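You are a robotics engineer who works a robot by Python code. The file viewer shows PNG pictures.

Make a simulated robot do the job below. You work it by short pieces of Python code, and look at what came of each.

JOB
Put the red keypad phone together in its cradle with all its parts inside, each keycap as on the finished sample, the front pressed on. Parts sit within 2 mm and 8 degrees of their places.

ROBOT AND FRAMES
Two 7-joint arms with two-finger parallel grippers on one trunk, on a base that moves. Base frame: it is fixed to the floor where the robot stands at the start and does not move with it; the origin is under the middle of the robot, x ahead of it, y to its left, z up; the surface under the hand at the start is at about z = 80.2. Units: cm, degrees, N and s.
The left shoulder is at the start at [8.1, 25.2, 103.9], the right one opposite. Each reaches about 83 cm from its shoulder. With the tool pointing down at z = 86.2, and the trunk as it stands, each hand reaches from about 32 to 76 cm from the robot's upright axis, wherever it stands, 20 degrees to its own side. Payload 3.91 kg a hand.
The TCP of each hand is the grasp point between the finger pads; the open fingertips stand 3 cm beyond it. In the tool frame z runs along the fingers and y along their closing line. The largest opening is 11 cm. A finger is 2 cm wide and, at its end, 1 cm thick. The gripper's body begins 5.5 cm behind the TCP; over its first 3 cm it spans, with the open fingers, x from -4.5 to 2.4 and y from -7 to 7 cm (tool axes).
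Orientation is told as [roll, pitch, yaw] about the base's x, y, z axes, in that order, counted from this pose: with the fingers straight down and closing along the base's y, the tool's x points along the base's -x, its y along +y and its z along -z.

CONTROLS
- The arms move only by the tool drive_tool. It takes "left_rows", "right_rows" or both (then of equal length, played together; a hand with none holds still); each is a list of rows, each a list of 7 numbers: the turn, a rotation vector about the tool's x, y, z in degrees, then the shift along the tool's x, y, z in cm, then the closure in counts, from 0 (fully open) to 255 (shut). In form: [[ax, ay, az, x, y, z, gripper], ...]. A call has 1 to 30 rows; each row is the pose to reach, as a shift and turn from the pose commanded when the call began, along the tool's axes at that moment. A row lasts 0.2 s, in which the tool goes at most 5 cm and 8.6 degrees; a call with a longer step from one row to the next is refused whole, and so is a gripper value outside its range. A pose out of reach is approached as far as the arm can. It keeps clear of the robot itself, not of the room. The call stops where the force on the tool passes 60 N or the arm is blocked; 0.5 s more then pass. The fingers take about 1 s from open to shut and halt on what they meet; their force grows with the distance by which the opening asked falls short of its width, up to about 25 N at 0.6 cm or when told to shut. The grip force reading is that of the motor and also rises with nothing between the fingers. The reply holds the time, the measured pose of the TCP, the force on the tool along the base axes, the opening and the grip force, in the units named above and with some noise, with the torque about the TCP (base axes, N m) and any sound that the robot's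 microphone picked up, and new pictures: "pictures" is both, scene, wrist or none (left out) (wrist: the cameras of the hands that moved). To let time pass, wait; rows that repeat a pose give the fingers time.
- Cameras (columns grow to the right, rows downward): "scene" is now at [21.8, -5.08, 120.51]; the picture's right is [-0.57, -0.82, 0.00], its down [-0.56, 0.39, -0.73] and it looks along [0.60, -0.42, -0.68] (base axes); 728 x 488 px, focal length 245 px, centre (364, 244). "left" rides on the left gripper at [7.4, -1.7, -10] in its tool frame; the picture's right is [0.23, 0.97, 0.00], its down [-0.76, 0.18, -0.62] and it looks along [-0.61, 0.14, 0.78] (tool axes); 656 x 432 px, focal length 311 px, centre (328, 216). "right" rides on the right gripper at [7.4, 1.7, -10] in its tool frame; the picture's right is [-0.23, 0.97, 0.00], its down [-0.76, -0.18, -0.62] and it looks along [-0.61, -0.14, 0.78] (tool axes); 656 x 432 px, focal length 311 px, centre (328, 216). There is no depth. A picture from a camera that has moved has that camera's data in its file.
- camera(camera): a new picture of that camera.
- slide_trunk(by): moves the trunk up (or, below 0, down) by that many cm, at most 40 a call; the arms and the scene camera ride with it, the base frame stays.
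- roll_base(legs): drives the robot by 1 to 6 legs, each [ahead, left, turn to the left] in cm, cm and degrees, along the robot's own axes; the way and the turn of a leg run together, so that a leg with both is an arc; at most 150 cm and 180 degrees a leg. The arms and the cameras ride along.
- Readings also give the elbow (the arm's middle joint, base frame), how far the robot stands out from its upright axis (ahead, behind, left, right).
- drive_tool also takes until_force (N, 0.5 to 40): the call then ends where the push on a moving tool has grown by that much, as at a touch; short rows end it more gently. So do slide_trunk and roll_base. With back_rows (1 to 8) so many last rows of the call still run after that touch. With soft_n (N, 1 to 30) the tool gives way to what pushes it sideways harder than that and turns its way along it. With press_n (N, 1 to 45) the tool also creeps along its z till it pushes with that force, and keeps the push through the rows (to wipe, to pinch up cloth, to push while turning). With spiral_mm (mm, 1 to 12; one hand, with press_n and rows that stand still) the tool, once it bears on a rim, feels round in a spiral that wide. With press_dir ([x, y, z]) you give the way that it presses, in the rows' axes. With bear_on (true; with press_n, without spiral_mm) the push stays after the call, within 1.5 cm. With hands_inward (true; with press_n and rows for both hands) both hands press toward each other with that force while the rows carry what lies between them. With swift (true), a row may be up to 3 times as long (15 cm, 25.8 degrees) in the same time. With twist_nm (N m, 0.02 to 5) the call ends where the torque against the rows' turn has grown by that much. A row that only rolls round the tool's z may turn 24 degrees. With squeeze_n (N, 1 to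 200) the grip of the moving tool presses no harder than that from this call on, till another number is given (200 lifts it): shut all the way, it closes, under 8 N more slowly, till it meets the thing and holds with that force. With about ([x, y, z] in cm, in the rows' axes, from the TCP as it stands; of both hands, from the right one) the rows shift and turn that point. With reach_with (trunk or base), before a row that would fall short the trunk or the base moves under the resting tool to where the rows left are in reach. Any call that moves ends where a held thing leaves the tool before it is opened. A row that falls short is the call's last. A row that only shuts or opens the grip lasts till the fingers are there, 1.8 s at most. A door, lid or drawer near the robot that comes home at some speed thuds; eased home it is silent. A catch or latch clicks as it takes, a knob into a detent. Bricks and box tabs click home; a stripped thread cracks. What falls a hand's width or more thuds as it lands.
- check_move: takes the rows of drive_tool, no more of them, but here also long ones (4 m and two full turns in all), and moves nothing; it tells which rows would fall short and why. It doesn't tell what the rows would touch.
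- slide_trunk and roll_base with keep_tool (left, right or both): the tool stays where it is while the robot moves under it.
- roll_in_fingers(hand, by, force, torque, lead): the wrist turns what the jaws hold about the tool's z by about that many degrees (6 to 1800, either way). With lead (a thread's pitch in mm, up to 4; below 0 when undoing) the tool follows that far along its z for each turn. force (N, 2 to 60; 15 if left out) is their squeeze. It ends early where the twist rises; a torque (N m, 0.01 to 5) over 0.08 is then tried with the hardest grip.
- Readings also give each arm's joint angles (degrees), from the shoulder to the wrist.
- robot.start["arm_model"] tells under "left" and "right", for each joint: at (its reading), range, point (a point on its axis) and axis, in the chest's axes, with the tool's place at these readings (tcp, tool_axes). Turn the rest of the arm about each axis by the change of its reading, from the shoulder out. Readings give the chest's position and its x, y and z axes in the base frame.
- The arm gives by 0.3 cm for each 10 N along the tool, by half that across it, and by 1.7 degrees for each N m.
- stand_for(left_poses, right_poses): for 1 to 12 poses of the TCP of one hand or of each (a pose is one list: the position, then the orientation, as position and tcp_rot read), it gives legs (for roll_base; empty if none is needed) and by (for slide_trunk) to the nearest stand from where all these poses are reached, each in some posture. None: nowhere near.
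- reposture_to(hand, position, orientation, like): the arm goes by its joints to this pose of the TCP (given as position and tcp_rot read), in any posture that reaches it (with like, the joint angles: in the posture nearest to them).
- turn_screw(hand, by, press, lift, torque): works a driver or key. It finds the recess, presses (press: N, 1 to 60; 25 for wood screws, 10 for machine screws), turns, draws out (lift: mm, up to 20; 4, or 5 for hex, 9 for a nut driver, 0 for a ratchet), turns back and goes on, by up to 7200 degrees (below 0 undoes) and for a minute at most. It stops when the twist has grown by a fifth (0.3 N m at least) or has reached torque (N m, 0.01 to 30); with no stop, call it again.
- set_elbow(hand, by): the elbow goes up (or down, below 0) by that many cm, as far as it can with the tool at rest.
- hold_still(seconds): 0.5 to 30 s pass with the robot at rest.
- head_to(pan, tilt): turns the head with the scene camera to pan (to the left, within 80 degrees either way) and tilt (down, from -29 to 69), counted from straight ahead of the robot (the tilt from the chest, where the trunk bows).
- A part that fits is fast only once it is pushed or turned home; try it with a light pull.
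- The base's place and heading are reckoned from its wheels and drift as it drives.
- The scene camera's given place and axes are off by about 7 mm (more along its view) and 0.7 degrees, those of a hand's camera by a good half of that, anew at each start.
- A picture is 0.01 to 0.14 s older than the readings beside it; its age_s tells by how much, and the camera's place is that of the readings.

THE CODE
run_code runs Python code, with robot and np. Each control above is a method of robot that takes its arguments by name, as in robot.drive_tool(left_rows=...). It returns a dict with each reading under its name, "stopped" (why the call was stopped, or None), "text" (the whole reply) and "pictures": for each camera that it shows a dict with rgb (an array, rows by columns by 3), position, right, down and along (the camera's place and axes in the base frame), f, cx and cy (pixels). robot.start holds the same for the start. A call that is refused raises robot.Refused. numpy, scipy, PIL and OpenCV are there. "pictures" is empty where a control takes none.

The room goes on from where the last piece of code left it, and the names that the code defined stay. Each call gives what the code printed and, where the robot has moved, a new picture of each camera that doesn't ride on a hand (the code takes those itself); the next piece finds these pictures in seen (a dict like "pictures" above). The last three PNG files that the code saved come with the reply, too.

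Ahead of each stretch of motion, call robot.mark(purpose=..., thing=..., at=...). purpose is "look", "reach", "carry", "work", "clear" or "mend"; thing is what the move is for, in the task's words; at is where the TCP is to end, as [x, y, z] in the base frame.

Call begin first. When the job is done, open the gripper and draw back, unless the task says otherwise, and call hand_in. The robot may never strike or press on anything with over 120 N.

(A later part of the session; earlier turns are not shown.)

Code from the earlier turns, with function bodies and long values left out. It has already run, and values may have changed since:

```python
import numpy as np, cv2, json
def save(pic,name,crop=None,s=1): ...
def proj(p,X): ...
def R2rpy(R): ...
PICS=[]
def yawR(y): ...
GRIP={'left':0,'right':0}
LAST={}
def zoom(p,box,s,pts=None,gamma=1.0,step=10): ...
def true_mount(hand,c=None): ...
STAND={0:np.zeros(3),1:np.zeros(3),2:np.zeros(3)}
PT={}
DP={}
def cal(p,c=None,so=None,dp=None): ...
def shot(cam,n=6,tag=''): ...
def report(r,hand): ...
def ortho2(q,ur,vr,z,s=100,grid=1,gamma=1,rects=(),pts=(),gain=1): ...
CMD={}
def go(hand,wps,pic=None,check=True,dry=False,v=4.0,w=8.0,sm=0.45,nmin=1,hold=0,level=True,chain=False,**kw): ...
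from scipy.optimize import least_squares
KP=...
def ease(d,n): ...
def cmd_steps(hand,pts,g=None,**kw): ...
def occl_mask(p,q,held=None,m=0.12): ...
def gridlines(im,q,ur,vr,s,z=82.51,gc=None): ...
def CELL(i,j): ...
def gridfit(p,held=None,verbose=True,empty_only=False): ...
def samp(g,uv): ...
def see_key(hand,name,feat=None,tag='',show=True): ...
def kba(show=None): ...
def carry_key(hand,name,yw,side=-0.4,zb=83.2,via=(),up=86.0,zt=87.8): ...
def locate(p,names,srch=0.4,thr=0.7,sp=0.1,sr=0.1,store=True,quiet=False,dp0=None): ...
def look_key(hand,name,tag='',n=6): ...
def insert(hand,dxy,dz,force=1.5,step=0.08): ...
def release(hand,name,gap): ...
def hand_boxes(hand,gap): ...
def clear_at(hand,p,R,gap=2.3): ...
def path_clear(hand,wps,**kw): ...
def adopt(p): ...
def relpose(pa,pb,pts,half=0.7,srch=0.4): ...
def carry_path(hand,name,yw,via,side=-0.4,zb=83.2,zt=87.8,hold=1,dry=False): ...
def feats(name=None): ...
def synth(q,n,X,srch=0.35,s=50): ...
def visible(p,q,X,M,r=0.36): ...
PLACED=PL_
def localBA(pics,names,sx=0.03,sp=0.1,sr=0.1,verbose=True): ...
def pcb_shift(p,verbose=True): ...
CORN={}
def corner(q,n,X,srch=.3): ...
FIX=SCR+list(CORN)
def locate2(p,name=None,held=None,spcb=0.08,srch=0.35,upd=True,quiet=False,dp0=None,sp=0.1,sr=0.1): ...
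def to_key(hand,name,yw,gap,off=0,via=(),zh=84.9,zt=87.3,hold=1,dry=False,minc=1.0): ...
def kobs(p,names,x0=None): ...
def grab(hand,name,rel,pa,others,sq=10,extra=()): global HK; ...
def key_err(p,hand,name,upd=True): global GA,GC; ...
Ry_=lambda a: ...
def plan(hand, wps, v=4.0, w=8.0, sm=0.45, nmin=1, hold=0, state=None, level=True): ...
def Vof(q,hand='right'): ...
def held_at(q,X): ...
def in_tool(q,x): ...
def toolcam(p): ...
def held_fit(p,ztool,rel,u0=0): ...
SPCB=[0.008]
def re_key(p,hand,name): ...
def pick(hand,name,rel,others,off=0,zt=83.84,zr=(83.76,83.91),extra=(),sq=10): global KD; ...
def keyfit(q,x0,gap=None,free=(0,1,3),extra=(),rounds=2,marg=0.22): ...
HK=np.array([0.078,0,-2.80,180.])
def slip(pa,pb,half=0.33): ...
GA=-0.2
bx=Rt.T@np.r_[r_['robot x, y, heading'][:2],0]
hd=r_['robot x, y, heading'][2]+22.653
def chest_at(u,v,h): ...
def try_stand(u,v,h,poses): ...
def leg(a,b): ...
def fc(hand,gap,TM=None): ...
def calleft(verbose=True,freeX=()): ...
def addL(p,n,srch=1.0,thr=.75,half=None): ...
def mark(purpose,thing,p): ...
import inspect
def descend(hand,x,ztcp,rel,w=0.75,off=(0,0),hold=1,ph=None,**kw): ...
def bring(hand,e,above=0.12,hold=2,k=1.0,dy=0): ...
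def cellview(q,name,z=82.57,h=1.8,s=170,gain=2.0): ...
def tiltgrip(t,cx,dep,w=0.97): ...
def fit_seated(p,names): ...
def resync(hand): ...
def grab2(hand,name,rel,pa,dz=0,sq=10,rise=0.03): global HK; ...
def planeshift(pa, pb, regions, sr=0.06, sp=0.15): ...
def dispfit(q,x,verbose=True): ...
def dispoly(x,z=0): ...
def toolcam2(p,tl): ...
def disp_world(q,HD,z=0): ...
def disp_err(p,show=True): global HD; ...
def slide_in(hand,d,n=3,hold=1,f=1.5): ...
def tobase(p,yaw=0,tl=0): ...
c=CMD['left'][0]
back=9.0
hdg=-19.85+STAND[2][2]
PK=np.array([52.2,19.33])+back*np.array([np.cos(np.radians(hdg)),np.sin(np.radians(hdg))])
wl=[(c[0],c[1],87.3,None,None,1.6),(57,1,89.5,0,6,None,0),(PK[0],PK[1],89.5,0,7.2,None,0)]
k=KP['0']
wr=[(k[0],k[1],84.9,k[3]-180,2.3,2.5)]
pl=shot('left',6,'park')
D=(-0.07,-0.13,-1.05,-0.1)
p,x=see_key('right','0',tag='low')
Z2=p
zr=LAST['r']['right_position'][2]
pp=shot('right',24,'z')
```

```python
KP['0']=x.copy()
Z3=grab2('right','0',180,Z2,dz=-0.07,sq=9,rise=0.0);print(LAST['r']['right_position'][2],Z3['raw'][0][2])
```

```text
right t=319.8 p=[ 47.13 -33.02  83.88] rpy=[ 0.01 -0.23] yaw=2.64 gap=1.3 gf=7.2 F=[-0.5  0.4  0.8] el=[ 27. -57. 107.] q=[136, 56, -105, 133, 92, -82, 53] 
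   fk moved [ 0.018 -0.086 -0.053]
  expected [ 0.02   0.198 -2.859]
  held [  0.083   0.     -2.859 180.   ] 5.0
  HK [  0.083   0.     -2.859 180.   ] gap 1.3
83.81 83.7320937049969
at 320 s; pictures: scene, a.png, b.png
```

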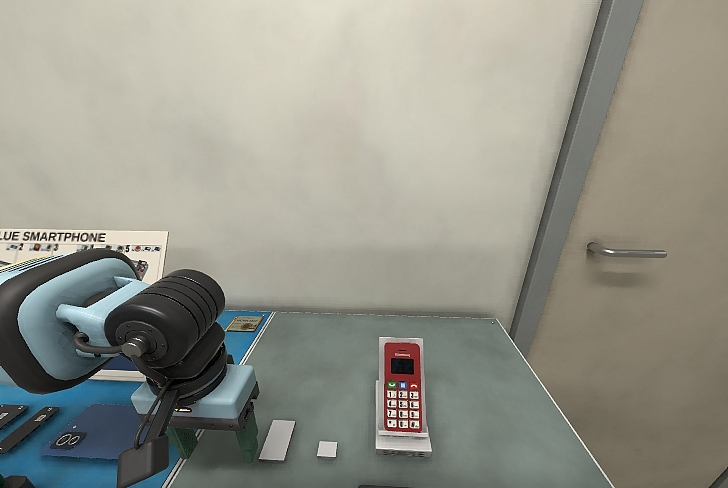

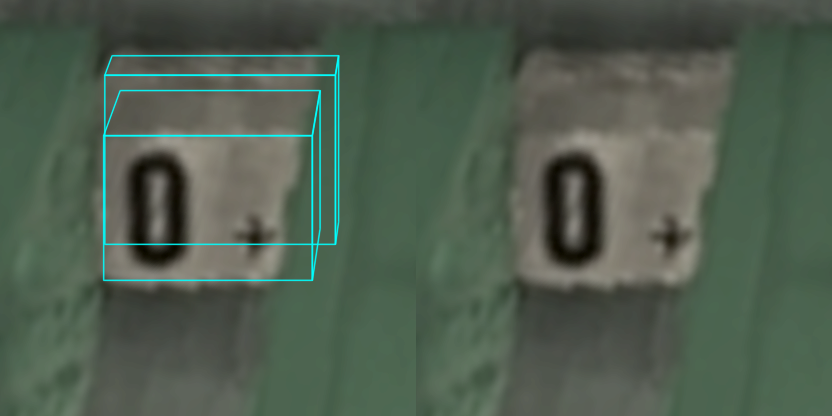

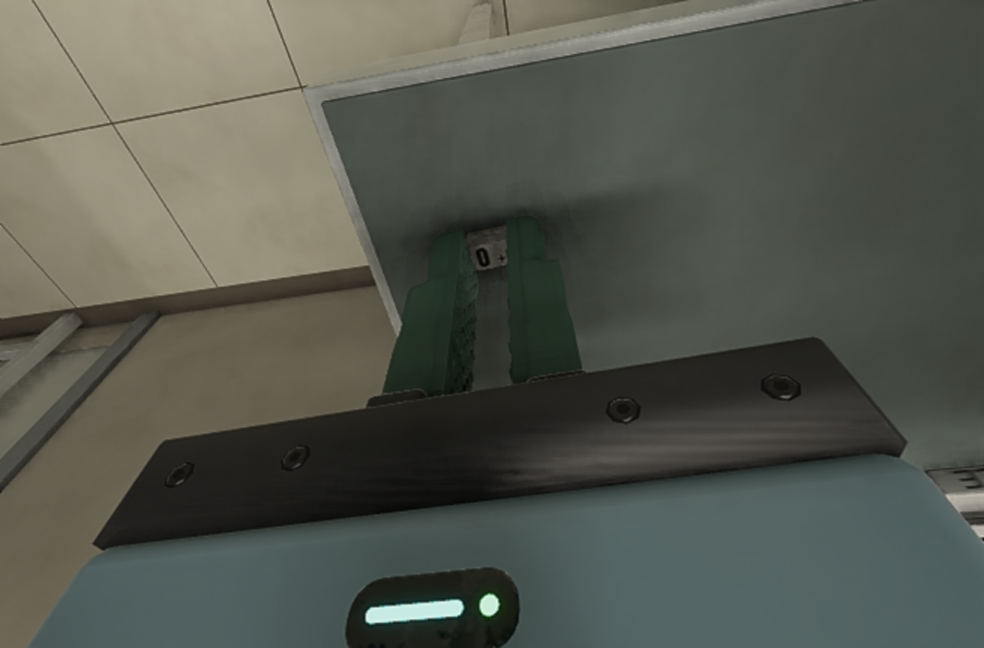

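```python
HK[:3]=(0.04,0,-2.785);GC=np.array([50.09,-6.155])
via=[(47.6,-29,87.5,25,None)]
carry_path('right','0',180,via,side=0.0,zb=83.4,dry=True)
r=carry_path('right','0',180,via,side=0.0,zb=83.4)
SPCB[0]=0.03
shot('right',1,'x');p,e=look_key('right','0',n=8);Z4=p;q=cal(p);SLY=0.0;slip(Z3,p,half=0.25);t,hk=held_fit(p,HK[2],HK[3],HK[0]);print(LAST['r']['right_position'],p['raw'][0][2],p['tp'][0][2],list(p['loc']))
xs=fit_seated(p,['green','blue','red','1','2','3','4','5','6','7','9'])
save(p,'b.png',s=1.5);rects=[(*CELL(i,j),GA,.6,.8,82.57) for i in range(5) for j in(0,1,2)];save(ortho2(q,(45.5,54),(-9.5,-3),82.57,s=120,gain=1.8,gamma=.6,rects=rects),'a.png')
```

```text
rows 27 min clearance 14.15 cam-sample at row 26 [22.2, 22.4, 22.6, 22.2, 21.9, 21.6, 21.1, 20.2, 19.1, 18.2, 17.3, 16.6, 16.1, 15.7, 15.5, 15.1, 14.8, 14.7, 14.7, 14.9, 15.2, 15.0, 14.7, 14.6, 14.4, 14.2, 14.1]
28 every row is in reach
rows 27 min clearance 14.15 cam-sample at row 26 [22.2, 22.4, 22.6, 22.2, 21.9, 21.6, 21.1, 20.2, 19.1, 18.2, 17.3, 16.6, 16.1, 15.7, 15.5, 15.1, 14.8, 14.7, 14.7, 14.9, 15.2, 15.0, 14.7, 14.6, 14.4, 14.2, 14.1]
right t=325.5 p=[47.5  -6.91 86.92] rpy=[-0.22 -0.14] yaw=178.73 gap=1.27 gf=8.2 F=[ 0.5 -0.6  0.2] el=[ 48. -38. 108.] q=[132, 8, -92, 124, 97, -85, -83] 
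located 237 dp [-0.036  0.028  0.067  0.011  0.019 -0.005] fix 4 pcb 0 rms 0.05 pcb shift [0. 0. 0.]  dropped []
  grid shift [0 0] turn -0.0 U [] V []
  tcp [47.472 -6.207 86.985] [ -0.23  -0.15 179.84] | to cell [ 0.027  0.047 -0.83 ] dyaw -0.04 | tcp-cmd [-0.018 -0.061  0.   ] GC [50.09  -6.155] -0.2
  slip in fingers [-0.004  0.003  0.   ] 0.98
  held [  0.036   0.     -2.785 180.   ] 6.0
[41.1, -24.65, 87.03] 86.9579144635176 86.91765336565781 ['rb+1+1', 'rb+1-1', 'rb-1+1', 'rb-1-1']
   green [52.736 -4.417 83.07  -0.355] 5.6 vs placed [-0.052 -0.028] vs cell [-0.     0.027]
   blue [52.766 -6.117 83.07   0.545] 5.6 vs placed [-0.009 -0.016] vs cell [0.036 0.047]
   red [52.706 -7.859 83.07  -0.115] 4.7 vs placed [-0.063 -0.013] vs cell [-0.018  0.025]
   1 [51.417 -4.413 83.07  -0.318] 7.3 vs placed [-0.007 -0.009] vs cell [0.001 0.026]
   2 [51.404 -6.157 83.07   0.181] 5.4 vs placed [-0.013  0.053] vs cell [-0.006  0.003]
   3 [51.313 -7.859 83.07  -1.87 ] 12.7 vs placed [-0.045  0.131] vs cell [-0.091  0.02 ]
   4 [50.138 -4.413 83.07  -0.327] 10.0 vs placed [0.076 0.039] vs cell [0.042 0.022]
   5 [50.101 -6.105 83.07  -0.051] 10.3 vs placed [ 0.002 -0.011] vs cell [0.011 0.05 ]
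   6 [50.069 -7.852 83.07   0.189] 8.3 vs placed [0.042 0.02 ] vs cell [-0.015  0.023]
   7 [48.811 -4.388 83.07  -0.595] 9.0 vs placed [-0.019  0.102] vs cell [0.035 0.042]
   9 [48.75  -7.822 83.07  -0.173] 10.3 vs placed [0.043 0.042] vs cell [-0.014  0.048]
at 326 s; pictures: scene, b.png, a.png
```

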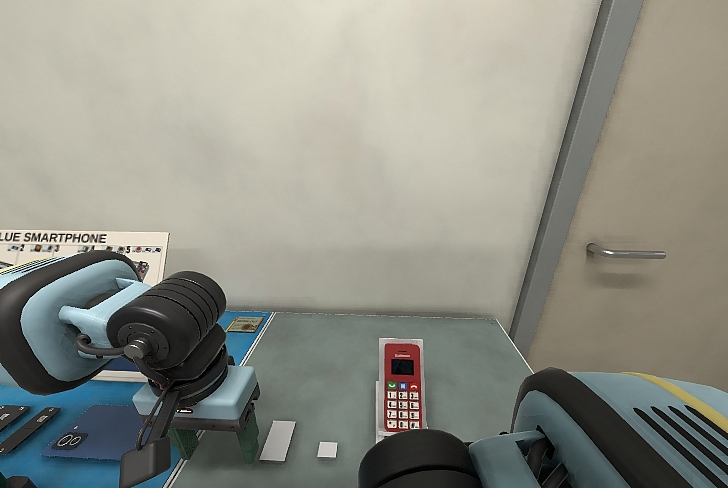

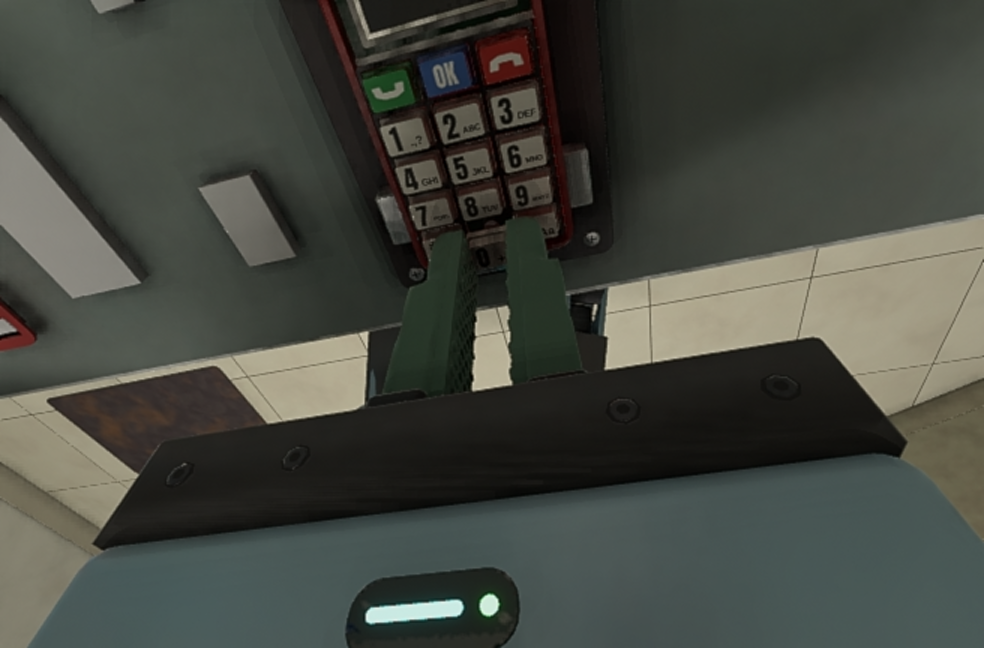

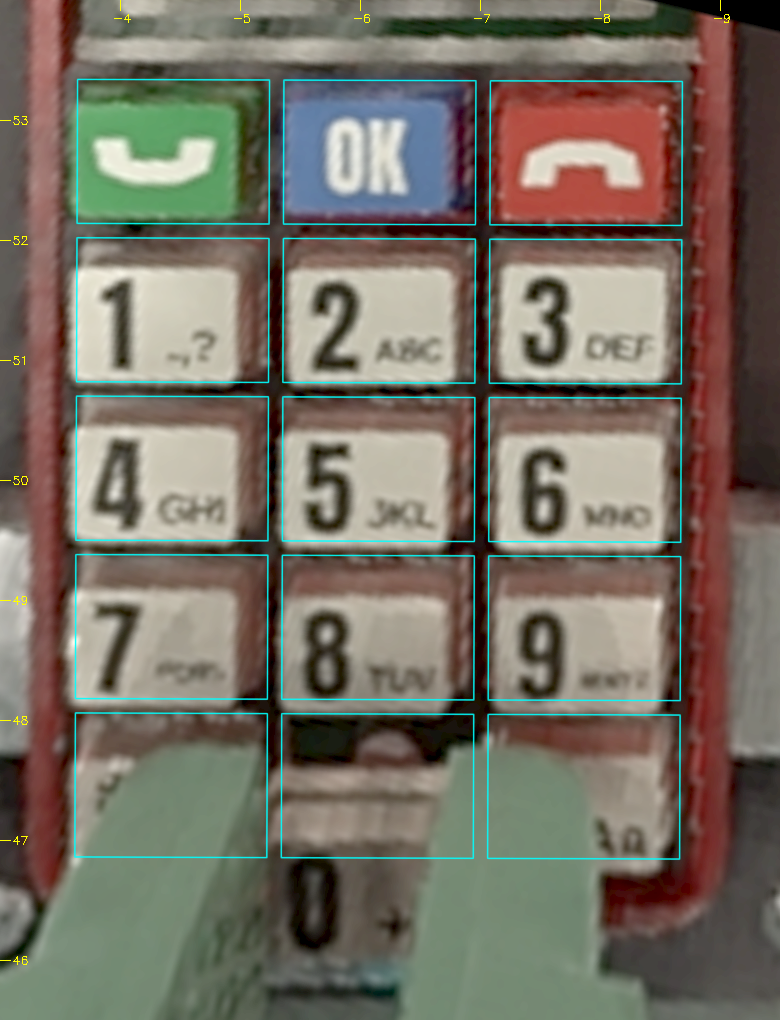

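```python
GC=np.array([50.09,-6.125]);NM=['green','blue','red','1','2','4','5','6','7','9']
for n,x in zip(['green','blue','red','1','2','3','4','5','6','7','9'],xs):
    if n!='3': PLACED[n]=x
def look0(tag=''):
    shot('right',1,'x');p=shot('right',8,'0 '+tag)
    y,e_=planeshift(Z4,p,[(50.7,-6.15,83.07,2.3)],sr=0.08);DP[p['id']]=y;print('  dp',y.round(3),round(e_,3))
    e=key_err(p,'right','0',upd=False);print('  read',LAST['r']['right_position'][2],round(p['raw'][0][2],2),'fk',round(p['tp'][0][2],2));return p,e
e=key_err(Z4,'right','0',upd=False)
r=bring('right',e,above=0.16)
Z5,e=look0('near');q=cal(Z5)
rects=[(*CELL(i,j),GA,.6,.8,82.57) for i in range(3,5) for j in(0,1,2)];save(ortho2(q,(45.5,50),(-9.5,-3),82.57,s=160,gain=1.8,gamma=.6,rects=rects),'a.png')
```

```text
grid shift [0 0] turn -0.0 U [] V []
  tcp [47.472 -6.207 86.985] [ -0.23  -0.15 179.84] | to cell [ 0.027  0.077 -0.83 ] dyaw -0.04 | tcp-cmd [-0.018 -0.061  0.   ] GC [50.09  -6.125] -0.2
right t=326.4 p=[47.56 -6.74 86.3 ] rpy=[-0.18 -0.06] yaw=178.82 gap=1.27 gf=8.3 F=[-0.1 -0.6 -0.1] el=[ 48. -38. 108.] q=[131, 7, -92, 124, 96, -84, -83] 
   extra: {'right_mean force': [0.1, 0.29, -0.08]}
   fk moved [ 0.059  0.161 -0.614] [-0.04 -0.07  0.09] asked [ 0.027  0.077 -0.67   0.   ]
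  dp [ 0.008  0.03   0.057  0.057  0.135 -0.169] 0.16
  grid shift [0 0] turn -0.0 U [] V []
  tcp [47.572 -6.043 86.361] [ -0.24  -0.2  179.77] | to cell [-0.069 -0.088 -0.206] dyaw 0.03 | tcp-cmd [0.054 0.027 0.046] GC [50.09  -6.125] -0.2
  read 86.37 86.46 fk 86.3
at 326 s; pictures: scene, a.png
```

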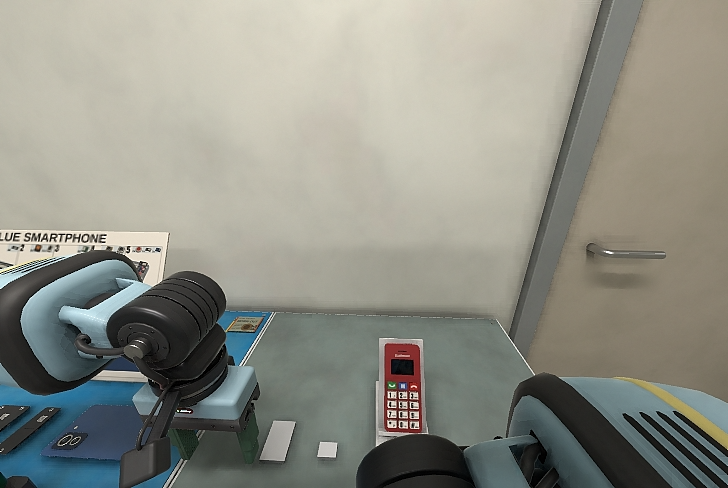

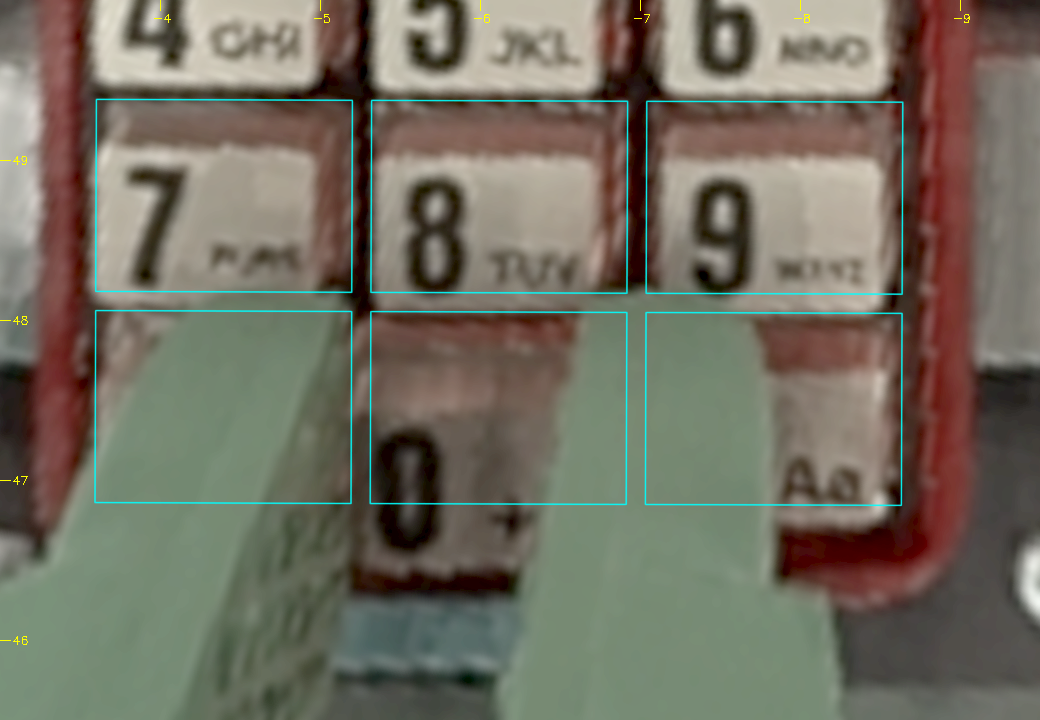

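```python
r=slide_in('right',(-0.06,-0.07),1,4)
Z6,e=look0('in');q=cal(Z6);slip(Z5,Z6,half=.25)
save(ortho2(q,(45.5,50),(-9.5,-3),82.57,s=160,gain=1.8,gamma=.6,rects=rects),'a.png')
```

```text
right t=327.7 p=[47.46 -6.74 86.02] rpy=[-0.24 -0.12] yaw=178.82 gap=1.27 gf=7.9 F=[ 0.1 -0.6  2.1] el=[ 48. -37. 108.] q=[131, 7, -93, 124, 95, -84, -83] 
   extra: {'right_mean force': [-0.17, -0.02, 0.16]}
   fk moved [-0.101  0.003 -0.282] [ 0.06  0.05 -0.  ] asked [-0.06 -0.07  0.    0.  ]
  dp [ 0.013 -0.002  0.109  0.054  0.089 -0.145] 0.167
  grid shift [0 0] turn -0.0 U [] V []
  tcp [47.476 -6.074 86.131] [ -0.3   -0.21 179.79] | to cell [ 0.027 -0.061  0.024] dyaw 0.01 | tcp-cmd [0.019 0.066 0.098] GC [50.09  -6.125] -0.2
  read 86.02 86.05 fk 86.02
  slip in fingers [0.002 0.    0.   ] 1.0
at 328 s; pictures: scene, a.png
```

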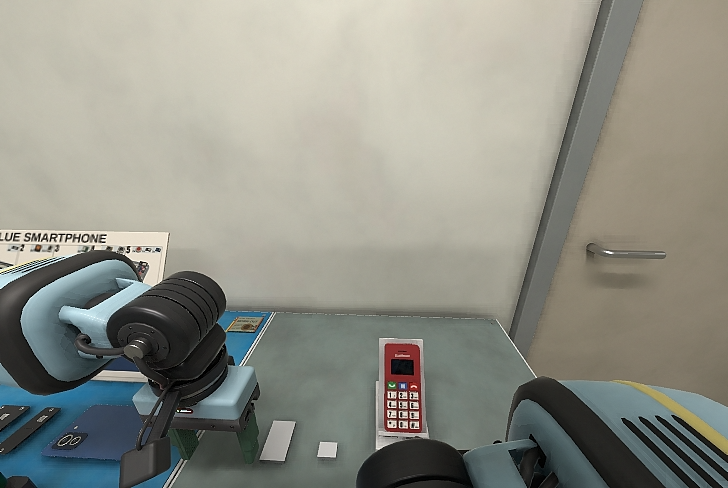

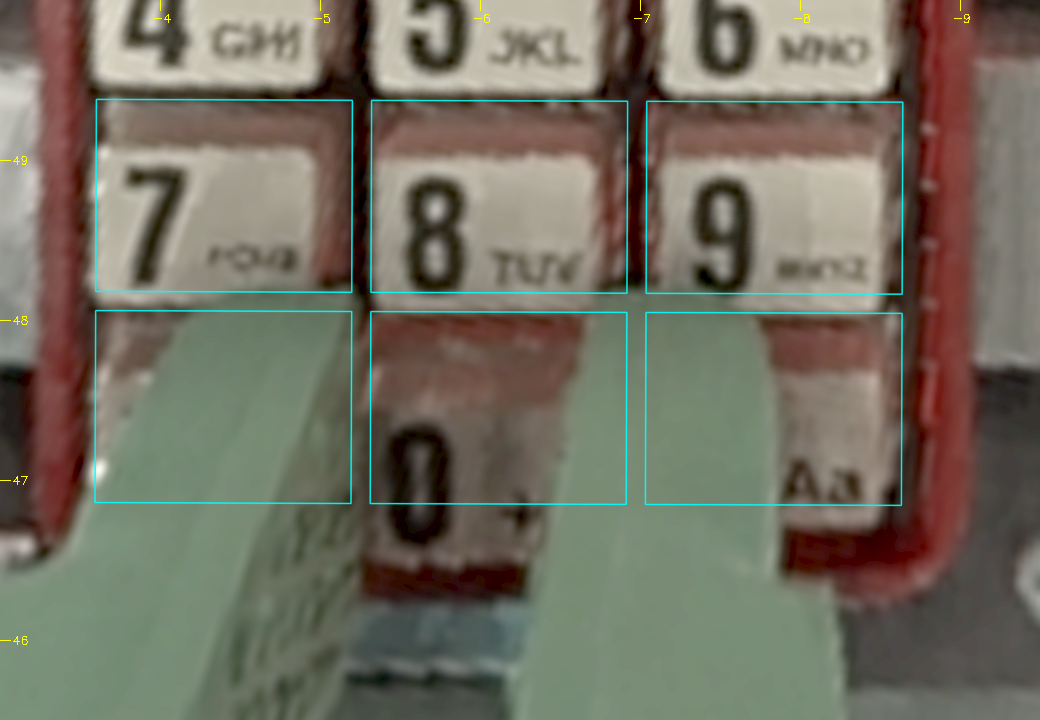

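```python
r=slide_in('right',(0.01,-0.07),1,2,f=1.2)
Z7,e=look0('in2');q=cal(Z7);slip(Z5,Z7,half=.25)
save(ortho2(q,(45.5,50),(-9.5,-3),82.57,s=160,gain=1.8,gamma=.6,rects=rects),'a.png')
```

```text
right t=328.4 p=[47.5  -6.84 86.03] rpy=[-0.27 -0.02] yaw=178.73 gap=1.27 gf=8.1 F=[0.2 0.1 3.2] el=[ 47. -38. 108.] q=[131, 7, -93, 124, 95, -84, -83] 
   extra: {'right_mean force': [-0.24, -0.28, 0.86]}
   fk moved [ 0.042 -0.099  0.007] [ 0.02 -0.1  -0.09] asked [ 0.01 -0.07  0.    0.  ]
  dp [-0.026  0.009  0.087  0.171  0.363 -0.158] 0.2
  grid shift [0 0] turn -0.0 U [] V []
  tcp [47.48  -6.162 86.116] [ -0.43  -0.39 179.69] | to cell [0.034 0.018 0.039] dyaw 0.11 | tcp-cmd [0.013 0.048 0.076] GC [50.09  -6.125] -0.2
  read 86.13 86.0 fk 86.03
  slip in fingers [0.004 0.    0.   ] 1.0
at 328 s; pictures: scene, a.png
```

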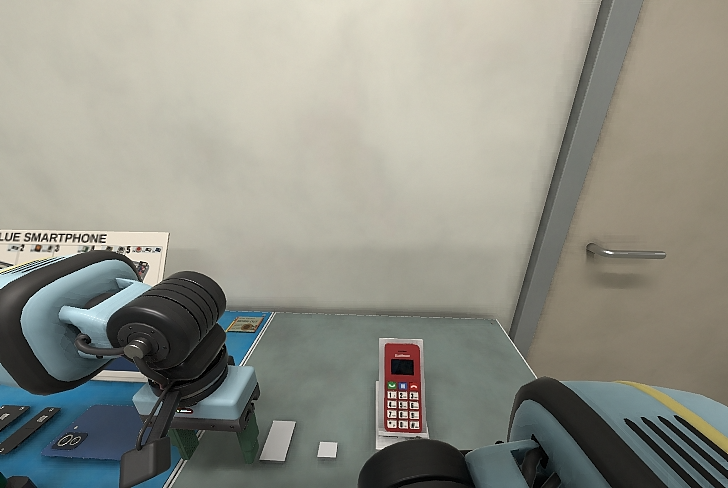

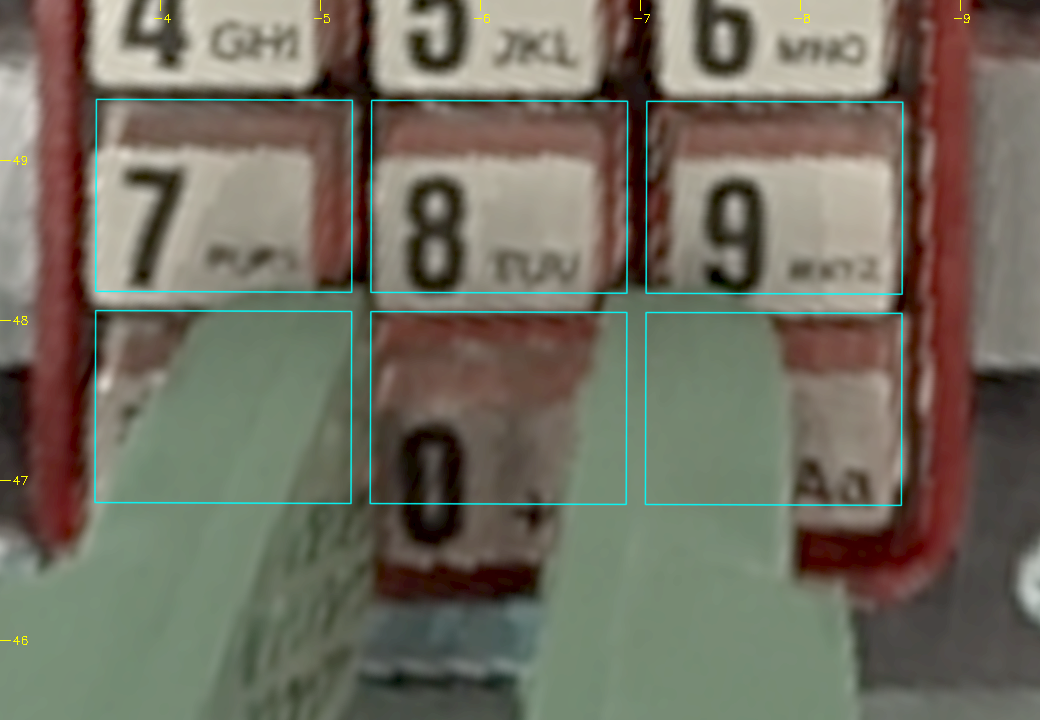

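```python
SPCB[0]=0.03
out=release('right','0',1.75,lift=0.06);Z8=PICS[-1];q=cal(Z8)
save(ortho2(q,(46,54),(-9.5,-3),83.07,s=120,gain=1.8,gamma=.7,rects=[(*CELL(i,j),GA,.45,.65,83.07) for i in range(5) for j in(0,1,2)]),'b.png')
```

```text
right t=329.1 p=[47.52 -6.9  86.03] rpy=[0.21 0.06] yaw=178.71 gap=1.77 gf=0.1 F=[-0.3 -0.3 -0.3] el=[ 48. -38. 108.] q=[131, 7, -93, 124, 95, -84, -83] 
   fk moved [ 0.018 -0.064  0.005] -0.02 asked [0.   0.   0.06 1.75] 0
located 244 dp [-0.066  0.073  0.087 -0.013  0.037 -0.079] fix 5 pcb 0 rms 0.06 pcb shift [0. 0. 0.]  dropped []
  grid shift [0 0] turn -0.0 U [] V []
  placed [47.463 -6.063 83.07   0.339] 8.8 off cell [0.013 0.053] tcp [47.458 -6.162 86.121] tcp-cmd [-0.009  0.047  0.081]
at 329 s; pictures: scene, a.png, b.png
```

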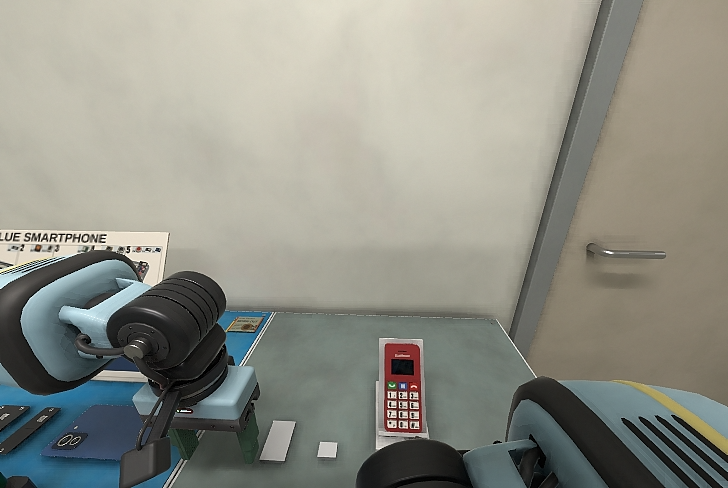

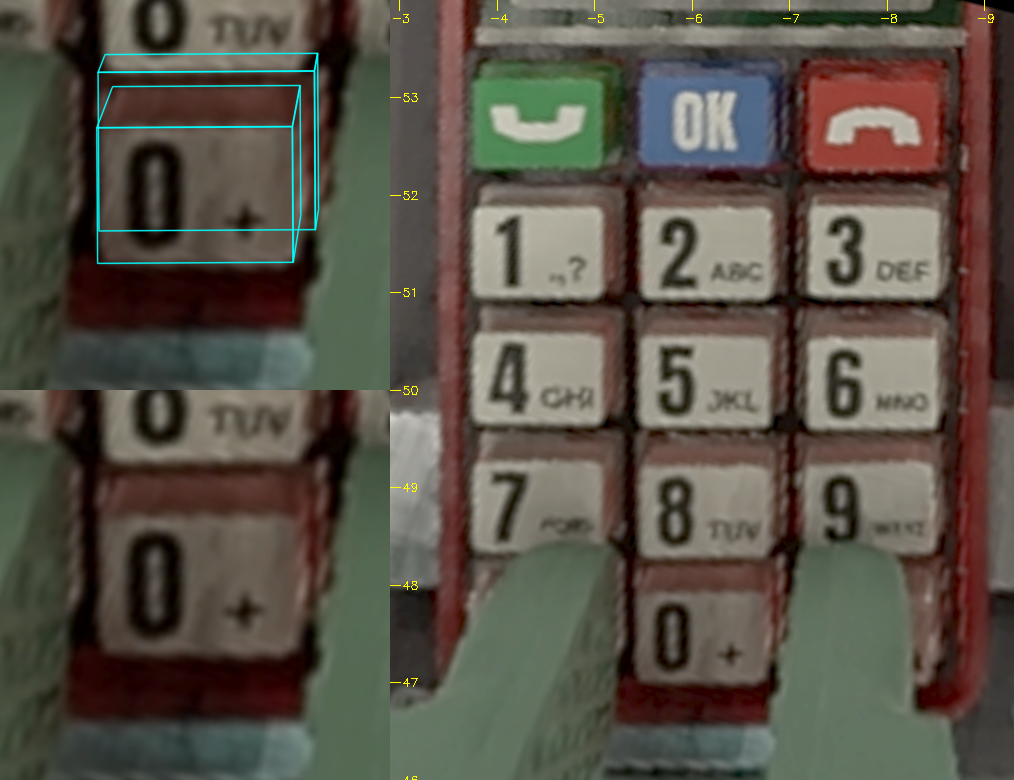

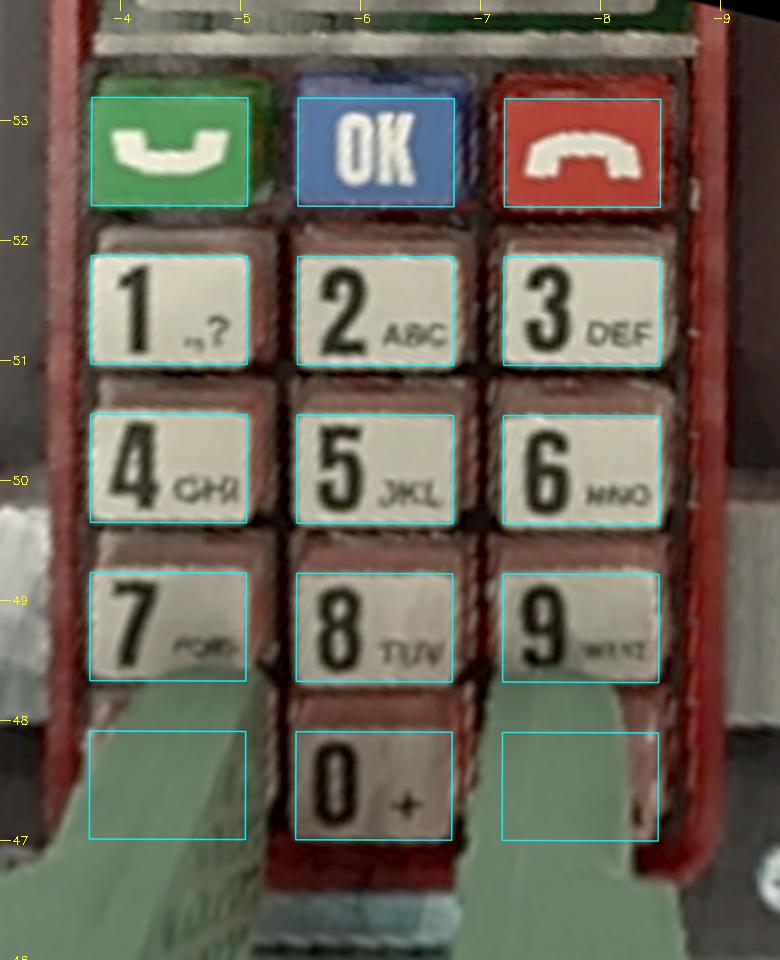

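```python
c=CMD['right'][0];sh=back*np.array([np.cos(np.radians(hdg)),np.sin(np.radians(hdg))]);PR=np.array([52.5,-21.0])+sh;print(PR,c)
wr=[(c[0],c[1],87.5,None,None,1.6),(50,-12,89,160,4,None,-6),(PR[0],PR[1],87.5,100,9,None,-28)]
path_clear('right',wr);go('right',wr,chain=True,dry=True)
# predicted view of the phone after the roll
tp=np.r_[PR-sh,87.5];R=yawR(100)@Ry_(-28);t,M=true_mount('right');A=R@M
qv=dict(position=tp+R@t,right=A[:,0],down=A[:,1],along=A[:,2],f=311,cx=328,cy=216,rgb=Z8['rgb'])
print(qv['position'],proj(qv,np.array([(46.25,-9.1,82.64),(58.85,-9.1,82.64),(46.25,-3.3,82.9),(58.85,-3.3,82.9)])).round())
print('fingertips',proj(qv,np.array([(1,4.5,3),(1,-4.5,3),(2.4,0,-5.5)])@R.T+tp).round())
```

```text
[ 61.02331762 -23.89016553] [47.46714826 -6.20933789 86.10122086]
rows 14 min clearance 8.36 fing-sample at row 10 [13.8, 13.9, 13.6, 12.9, 12.8, 11.7, 10.3, 9.3, 8.7, 8.5, 8.4, 8.8, 9.4, 9.7]
14 every row is in reach
[ 52.64293218 -32.96273627  93.44110019] [[400. 206.]
 [252. 222.]
 [391. 233.]
 [267. 247.]]
fingertips [[417. 130.]
 [237. 168.]
 [302. 258.]]
at 329 s; pictures: scene
```

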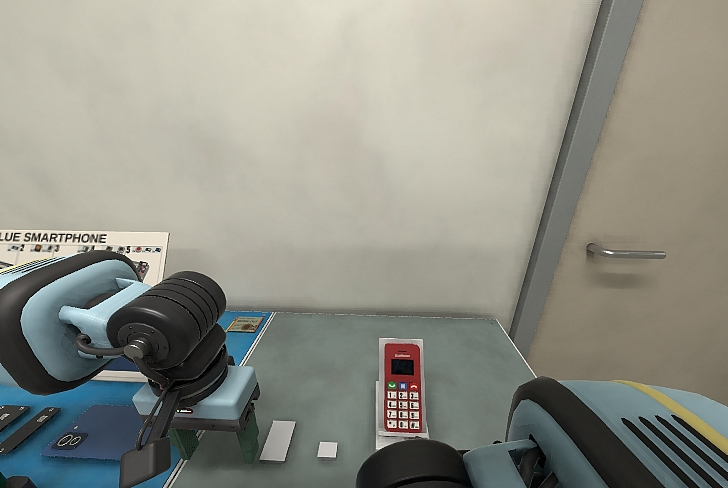

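```python
PR=np.array([52.5,-20.0])+sh
wr=[(c[0],c[1],87.5,None,None,1.6),(50,-12,89,160,4,None,-7),(PR[0],PR[1],87.2,98,11,None,-34)]
m=path_clear('right',wr);go('right',wr,chain=True,dry=True);assert m>3
mark('clear','keycap 0',(PR[0],PR[1],87.2));r=go('right',wr,chain=True)
print(r['robot x, y, heading'] if 'robot x, y, heading' in r else [k for k in r if 'robot' in k])
pl=shot('left',4,'pre roll');pr=shot('right',4,'pre roll');save(pr,'b.png',s=1.5)
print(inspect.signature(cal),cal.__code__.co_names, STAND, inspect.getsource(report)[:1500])
```

```text
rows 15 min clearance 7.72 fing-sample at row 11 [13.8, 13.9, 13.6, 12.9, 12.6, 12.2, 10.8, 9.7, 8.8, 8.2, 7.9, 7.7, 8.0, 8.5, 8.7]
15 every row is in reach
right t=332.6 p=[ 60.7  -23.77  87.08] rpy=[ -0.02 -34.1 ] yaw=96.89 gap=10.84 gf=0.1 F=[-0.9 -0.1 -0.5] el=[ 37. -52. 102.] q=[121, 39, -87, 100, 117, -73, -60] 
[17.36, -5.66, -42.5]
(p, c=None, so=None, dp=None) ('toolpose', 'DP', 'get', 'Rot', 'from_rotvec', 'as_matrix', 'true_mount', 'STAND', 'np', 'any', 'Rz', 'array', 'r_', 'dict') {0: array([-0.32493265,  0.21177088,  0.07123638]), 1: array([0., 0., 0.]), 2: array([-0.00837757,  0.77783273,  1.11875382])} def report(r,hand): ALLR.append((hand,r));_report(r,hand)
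at 333 s; pictures: scene, b.png
```

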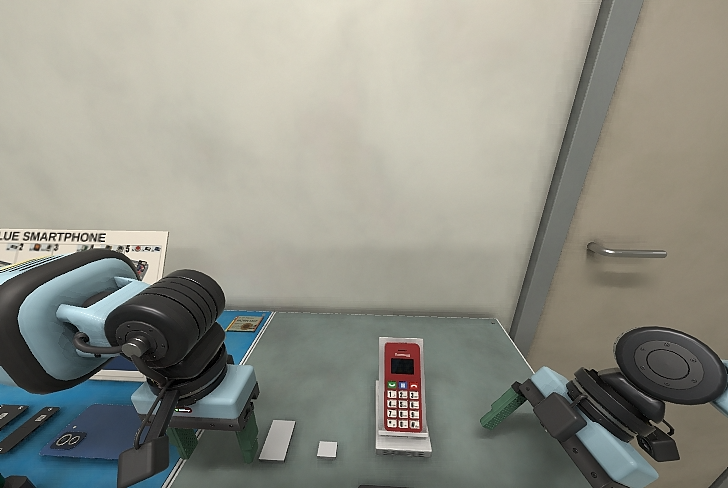

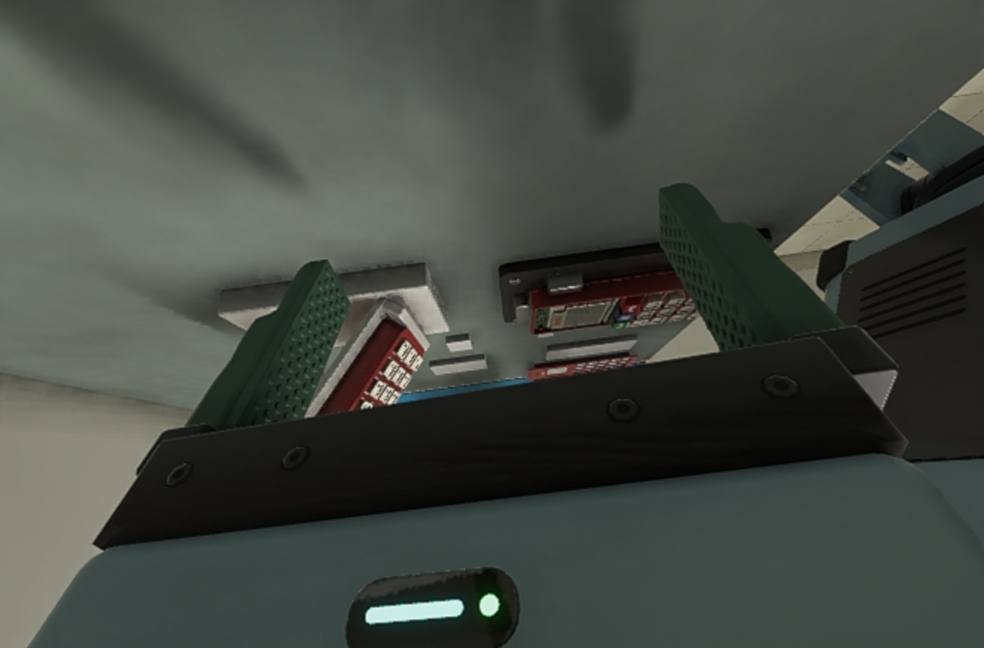

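```python
before={h:(cal(p_)['tp'].copy(),cal(p_)['R'].copy()) for h,p_ in(('left',pl),('right',pr))}
mark('reach','front',(52.2,19.33,83.9))
r=robot.roll_base(legs=[[-9,0,0]]);print(r['stopped'],r['robot x, y, heading']);report(r,'left');report(r,'right')
STAND[3]=STAND[2].copy();CURSTAND=3
shot('left',1,'x');pl=shot('left',8,'stand3');pr=shot('right',8,'stand3');L4=pl;R4=pr
for h,p_ in(('left',pl),('right',pr)): print(h,cal(p_)['tp'].round(2),(cal(p_)['tp']-before[h][0]).round(2),R2rpy(cal(p_)['R']).round(2))
save(pl,'a.png',s=1.5);save(pr,'b.png',s=1.5)
```

```text
None [10.79, 0.12, -42.9]
left t=334.2 p=[52.59 18.46 89.43] rpy=[0.24 0.17] yaw=-1.17 gap=7.22 gf=0.0 F=[ 0.5  0.3 -0.2] el=[ 49.  49. 108.] q=[144, 70, -101, 140, -79, 90, -92] 
right t=334.2 p=[ 52.49 -20.79  87.24] rpy=[ -0.16 -34.07] yaw=97.08 gap=10.84 gf=0.1 F=[-0.2 -0.4  0.2] el=[ 28. -49. 102.] q=[121, 39, -87, 100, 117, -73, -61] 
left [52.1  19.22 89.43] [-8.36  2.78  0.1 ] [ 0.24  0.17 -0.05]
right [ 52.77 -20.02  87.24] [-8.26  2.81  0.16] [ -0.16 -34.07  98.2 ]
at 334 s; pictures: scene, a.png, b.png
```

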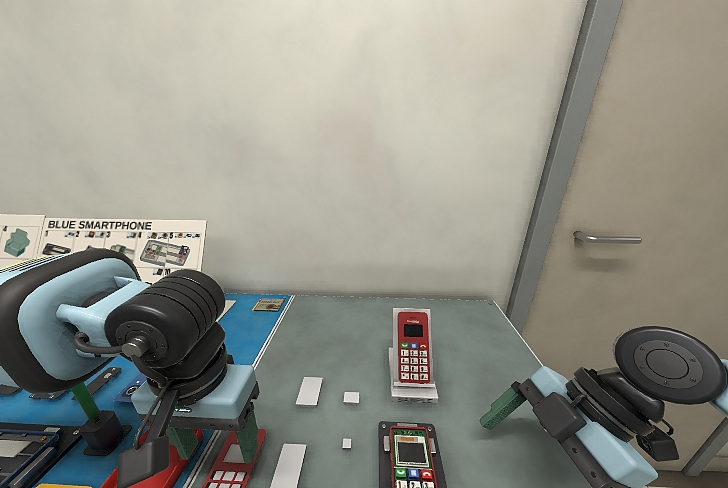

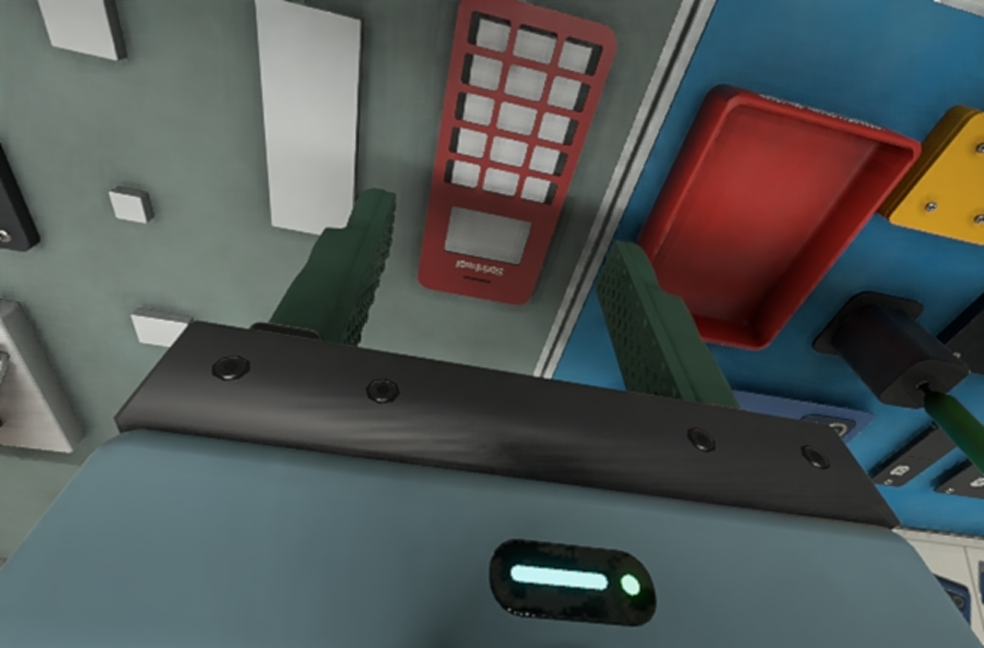

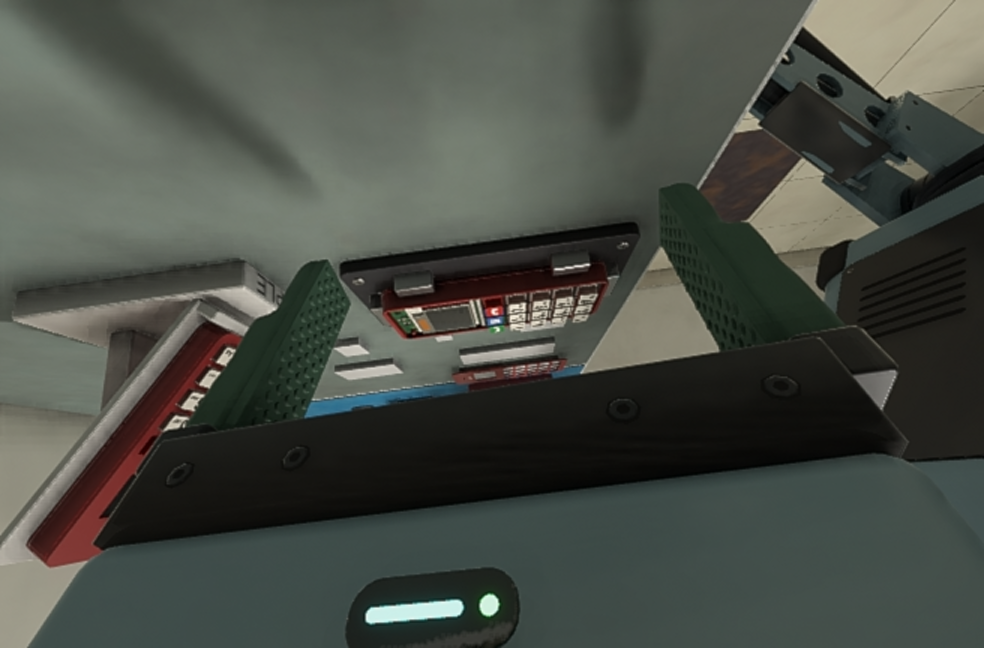

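```python
obs=[]
for p_,ns in((L4,[n for n in FIX if n[0]=='r']+['scr2']),(R4,['scr0','scr3'])):
    q=cal(p_)
    for n in ns:
        if not visible(p_,q,PT[n],None,.5): continue
        Y,c_=(corner(q,n,PT[n],0.7) if n in CORN else synth(q,n,PT[n],0.7))
        if Y is not None and c_ and c_>0.7: obs.append((p_,n,proj(q,Y)));print(n,(Y-PT[n]).round(2),c_)
def f_(y):
    r_=[y[3:6]/.08,y[6:9]/.15,y[9:12]/.08,y[12:15]/.15]
    for p_,n,uv in obs: r_.append((proj(cal(p_,so=y[:3],dp=y[3:9] if p_ is L4 else y[9:15]),PT[n])-uv)/.3)
    return np.concatenate(r_)
s=least_squares(f_,np.r_[STAND[3],np.zeros(12)],loss='soft_l1');print(s.x.round(3),np.abs(s.fun[12:]).max())
STAND[3]=s.x[:3].copy();DP[L4['id']]=s.x[3:9];DP[R4['id']]=s.x[9:15]
q=cal(L4);save(ortho2(q,(45,59.5),(14.5,24.5),81.05,s=70,gain=1.3,gamma=.8),'a.png')
im1=zoom(R4,(220,140,440,270),6,gamma=.7);save(im1[::-1,::-1].copy(),'b.png')
im2=zoom(R4,(0,170,200,400),5,gamma=.7);save(im2[::-1,::-1].copy(),'c.png')
```

```text
rb+1+1 [-0.08 -0.04  0.  ] 1.0
rb+1-1 [-0.07 -0.07  0.  ] 1.0
rs+1+1 [-0.06 -0.01  0.  ] 1.0
rs+1-1 [-0.08 -0.01  0.  ] 1.0
rs-1+1 [-0.08 -0.01  0.  ] 1.0
rs-1-1 [-0.08 -0.02  0.  ] 1.0
scr0 [0.01 0.2  0.  ] 0.7840923070907593
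scr3 [0.19 0.25 0.  ] 0.7317377924919128
[-0.037  0.806  0.726  0.037 -0.009 -0.018  0.023 -0.042  0.04  -0.037  0.009 -0.113 -0.039 -0.023  0.044] 0.9617022559088658
at 334 s; pictures: a.png, b.png, c.png
```

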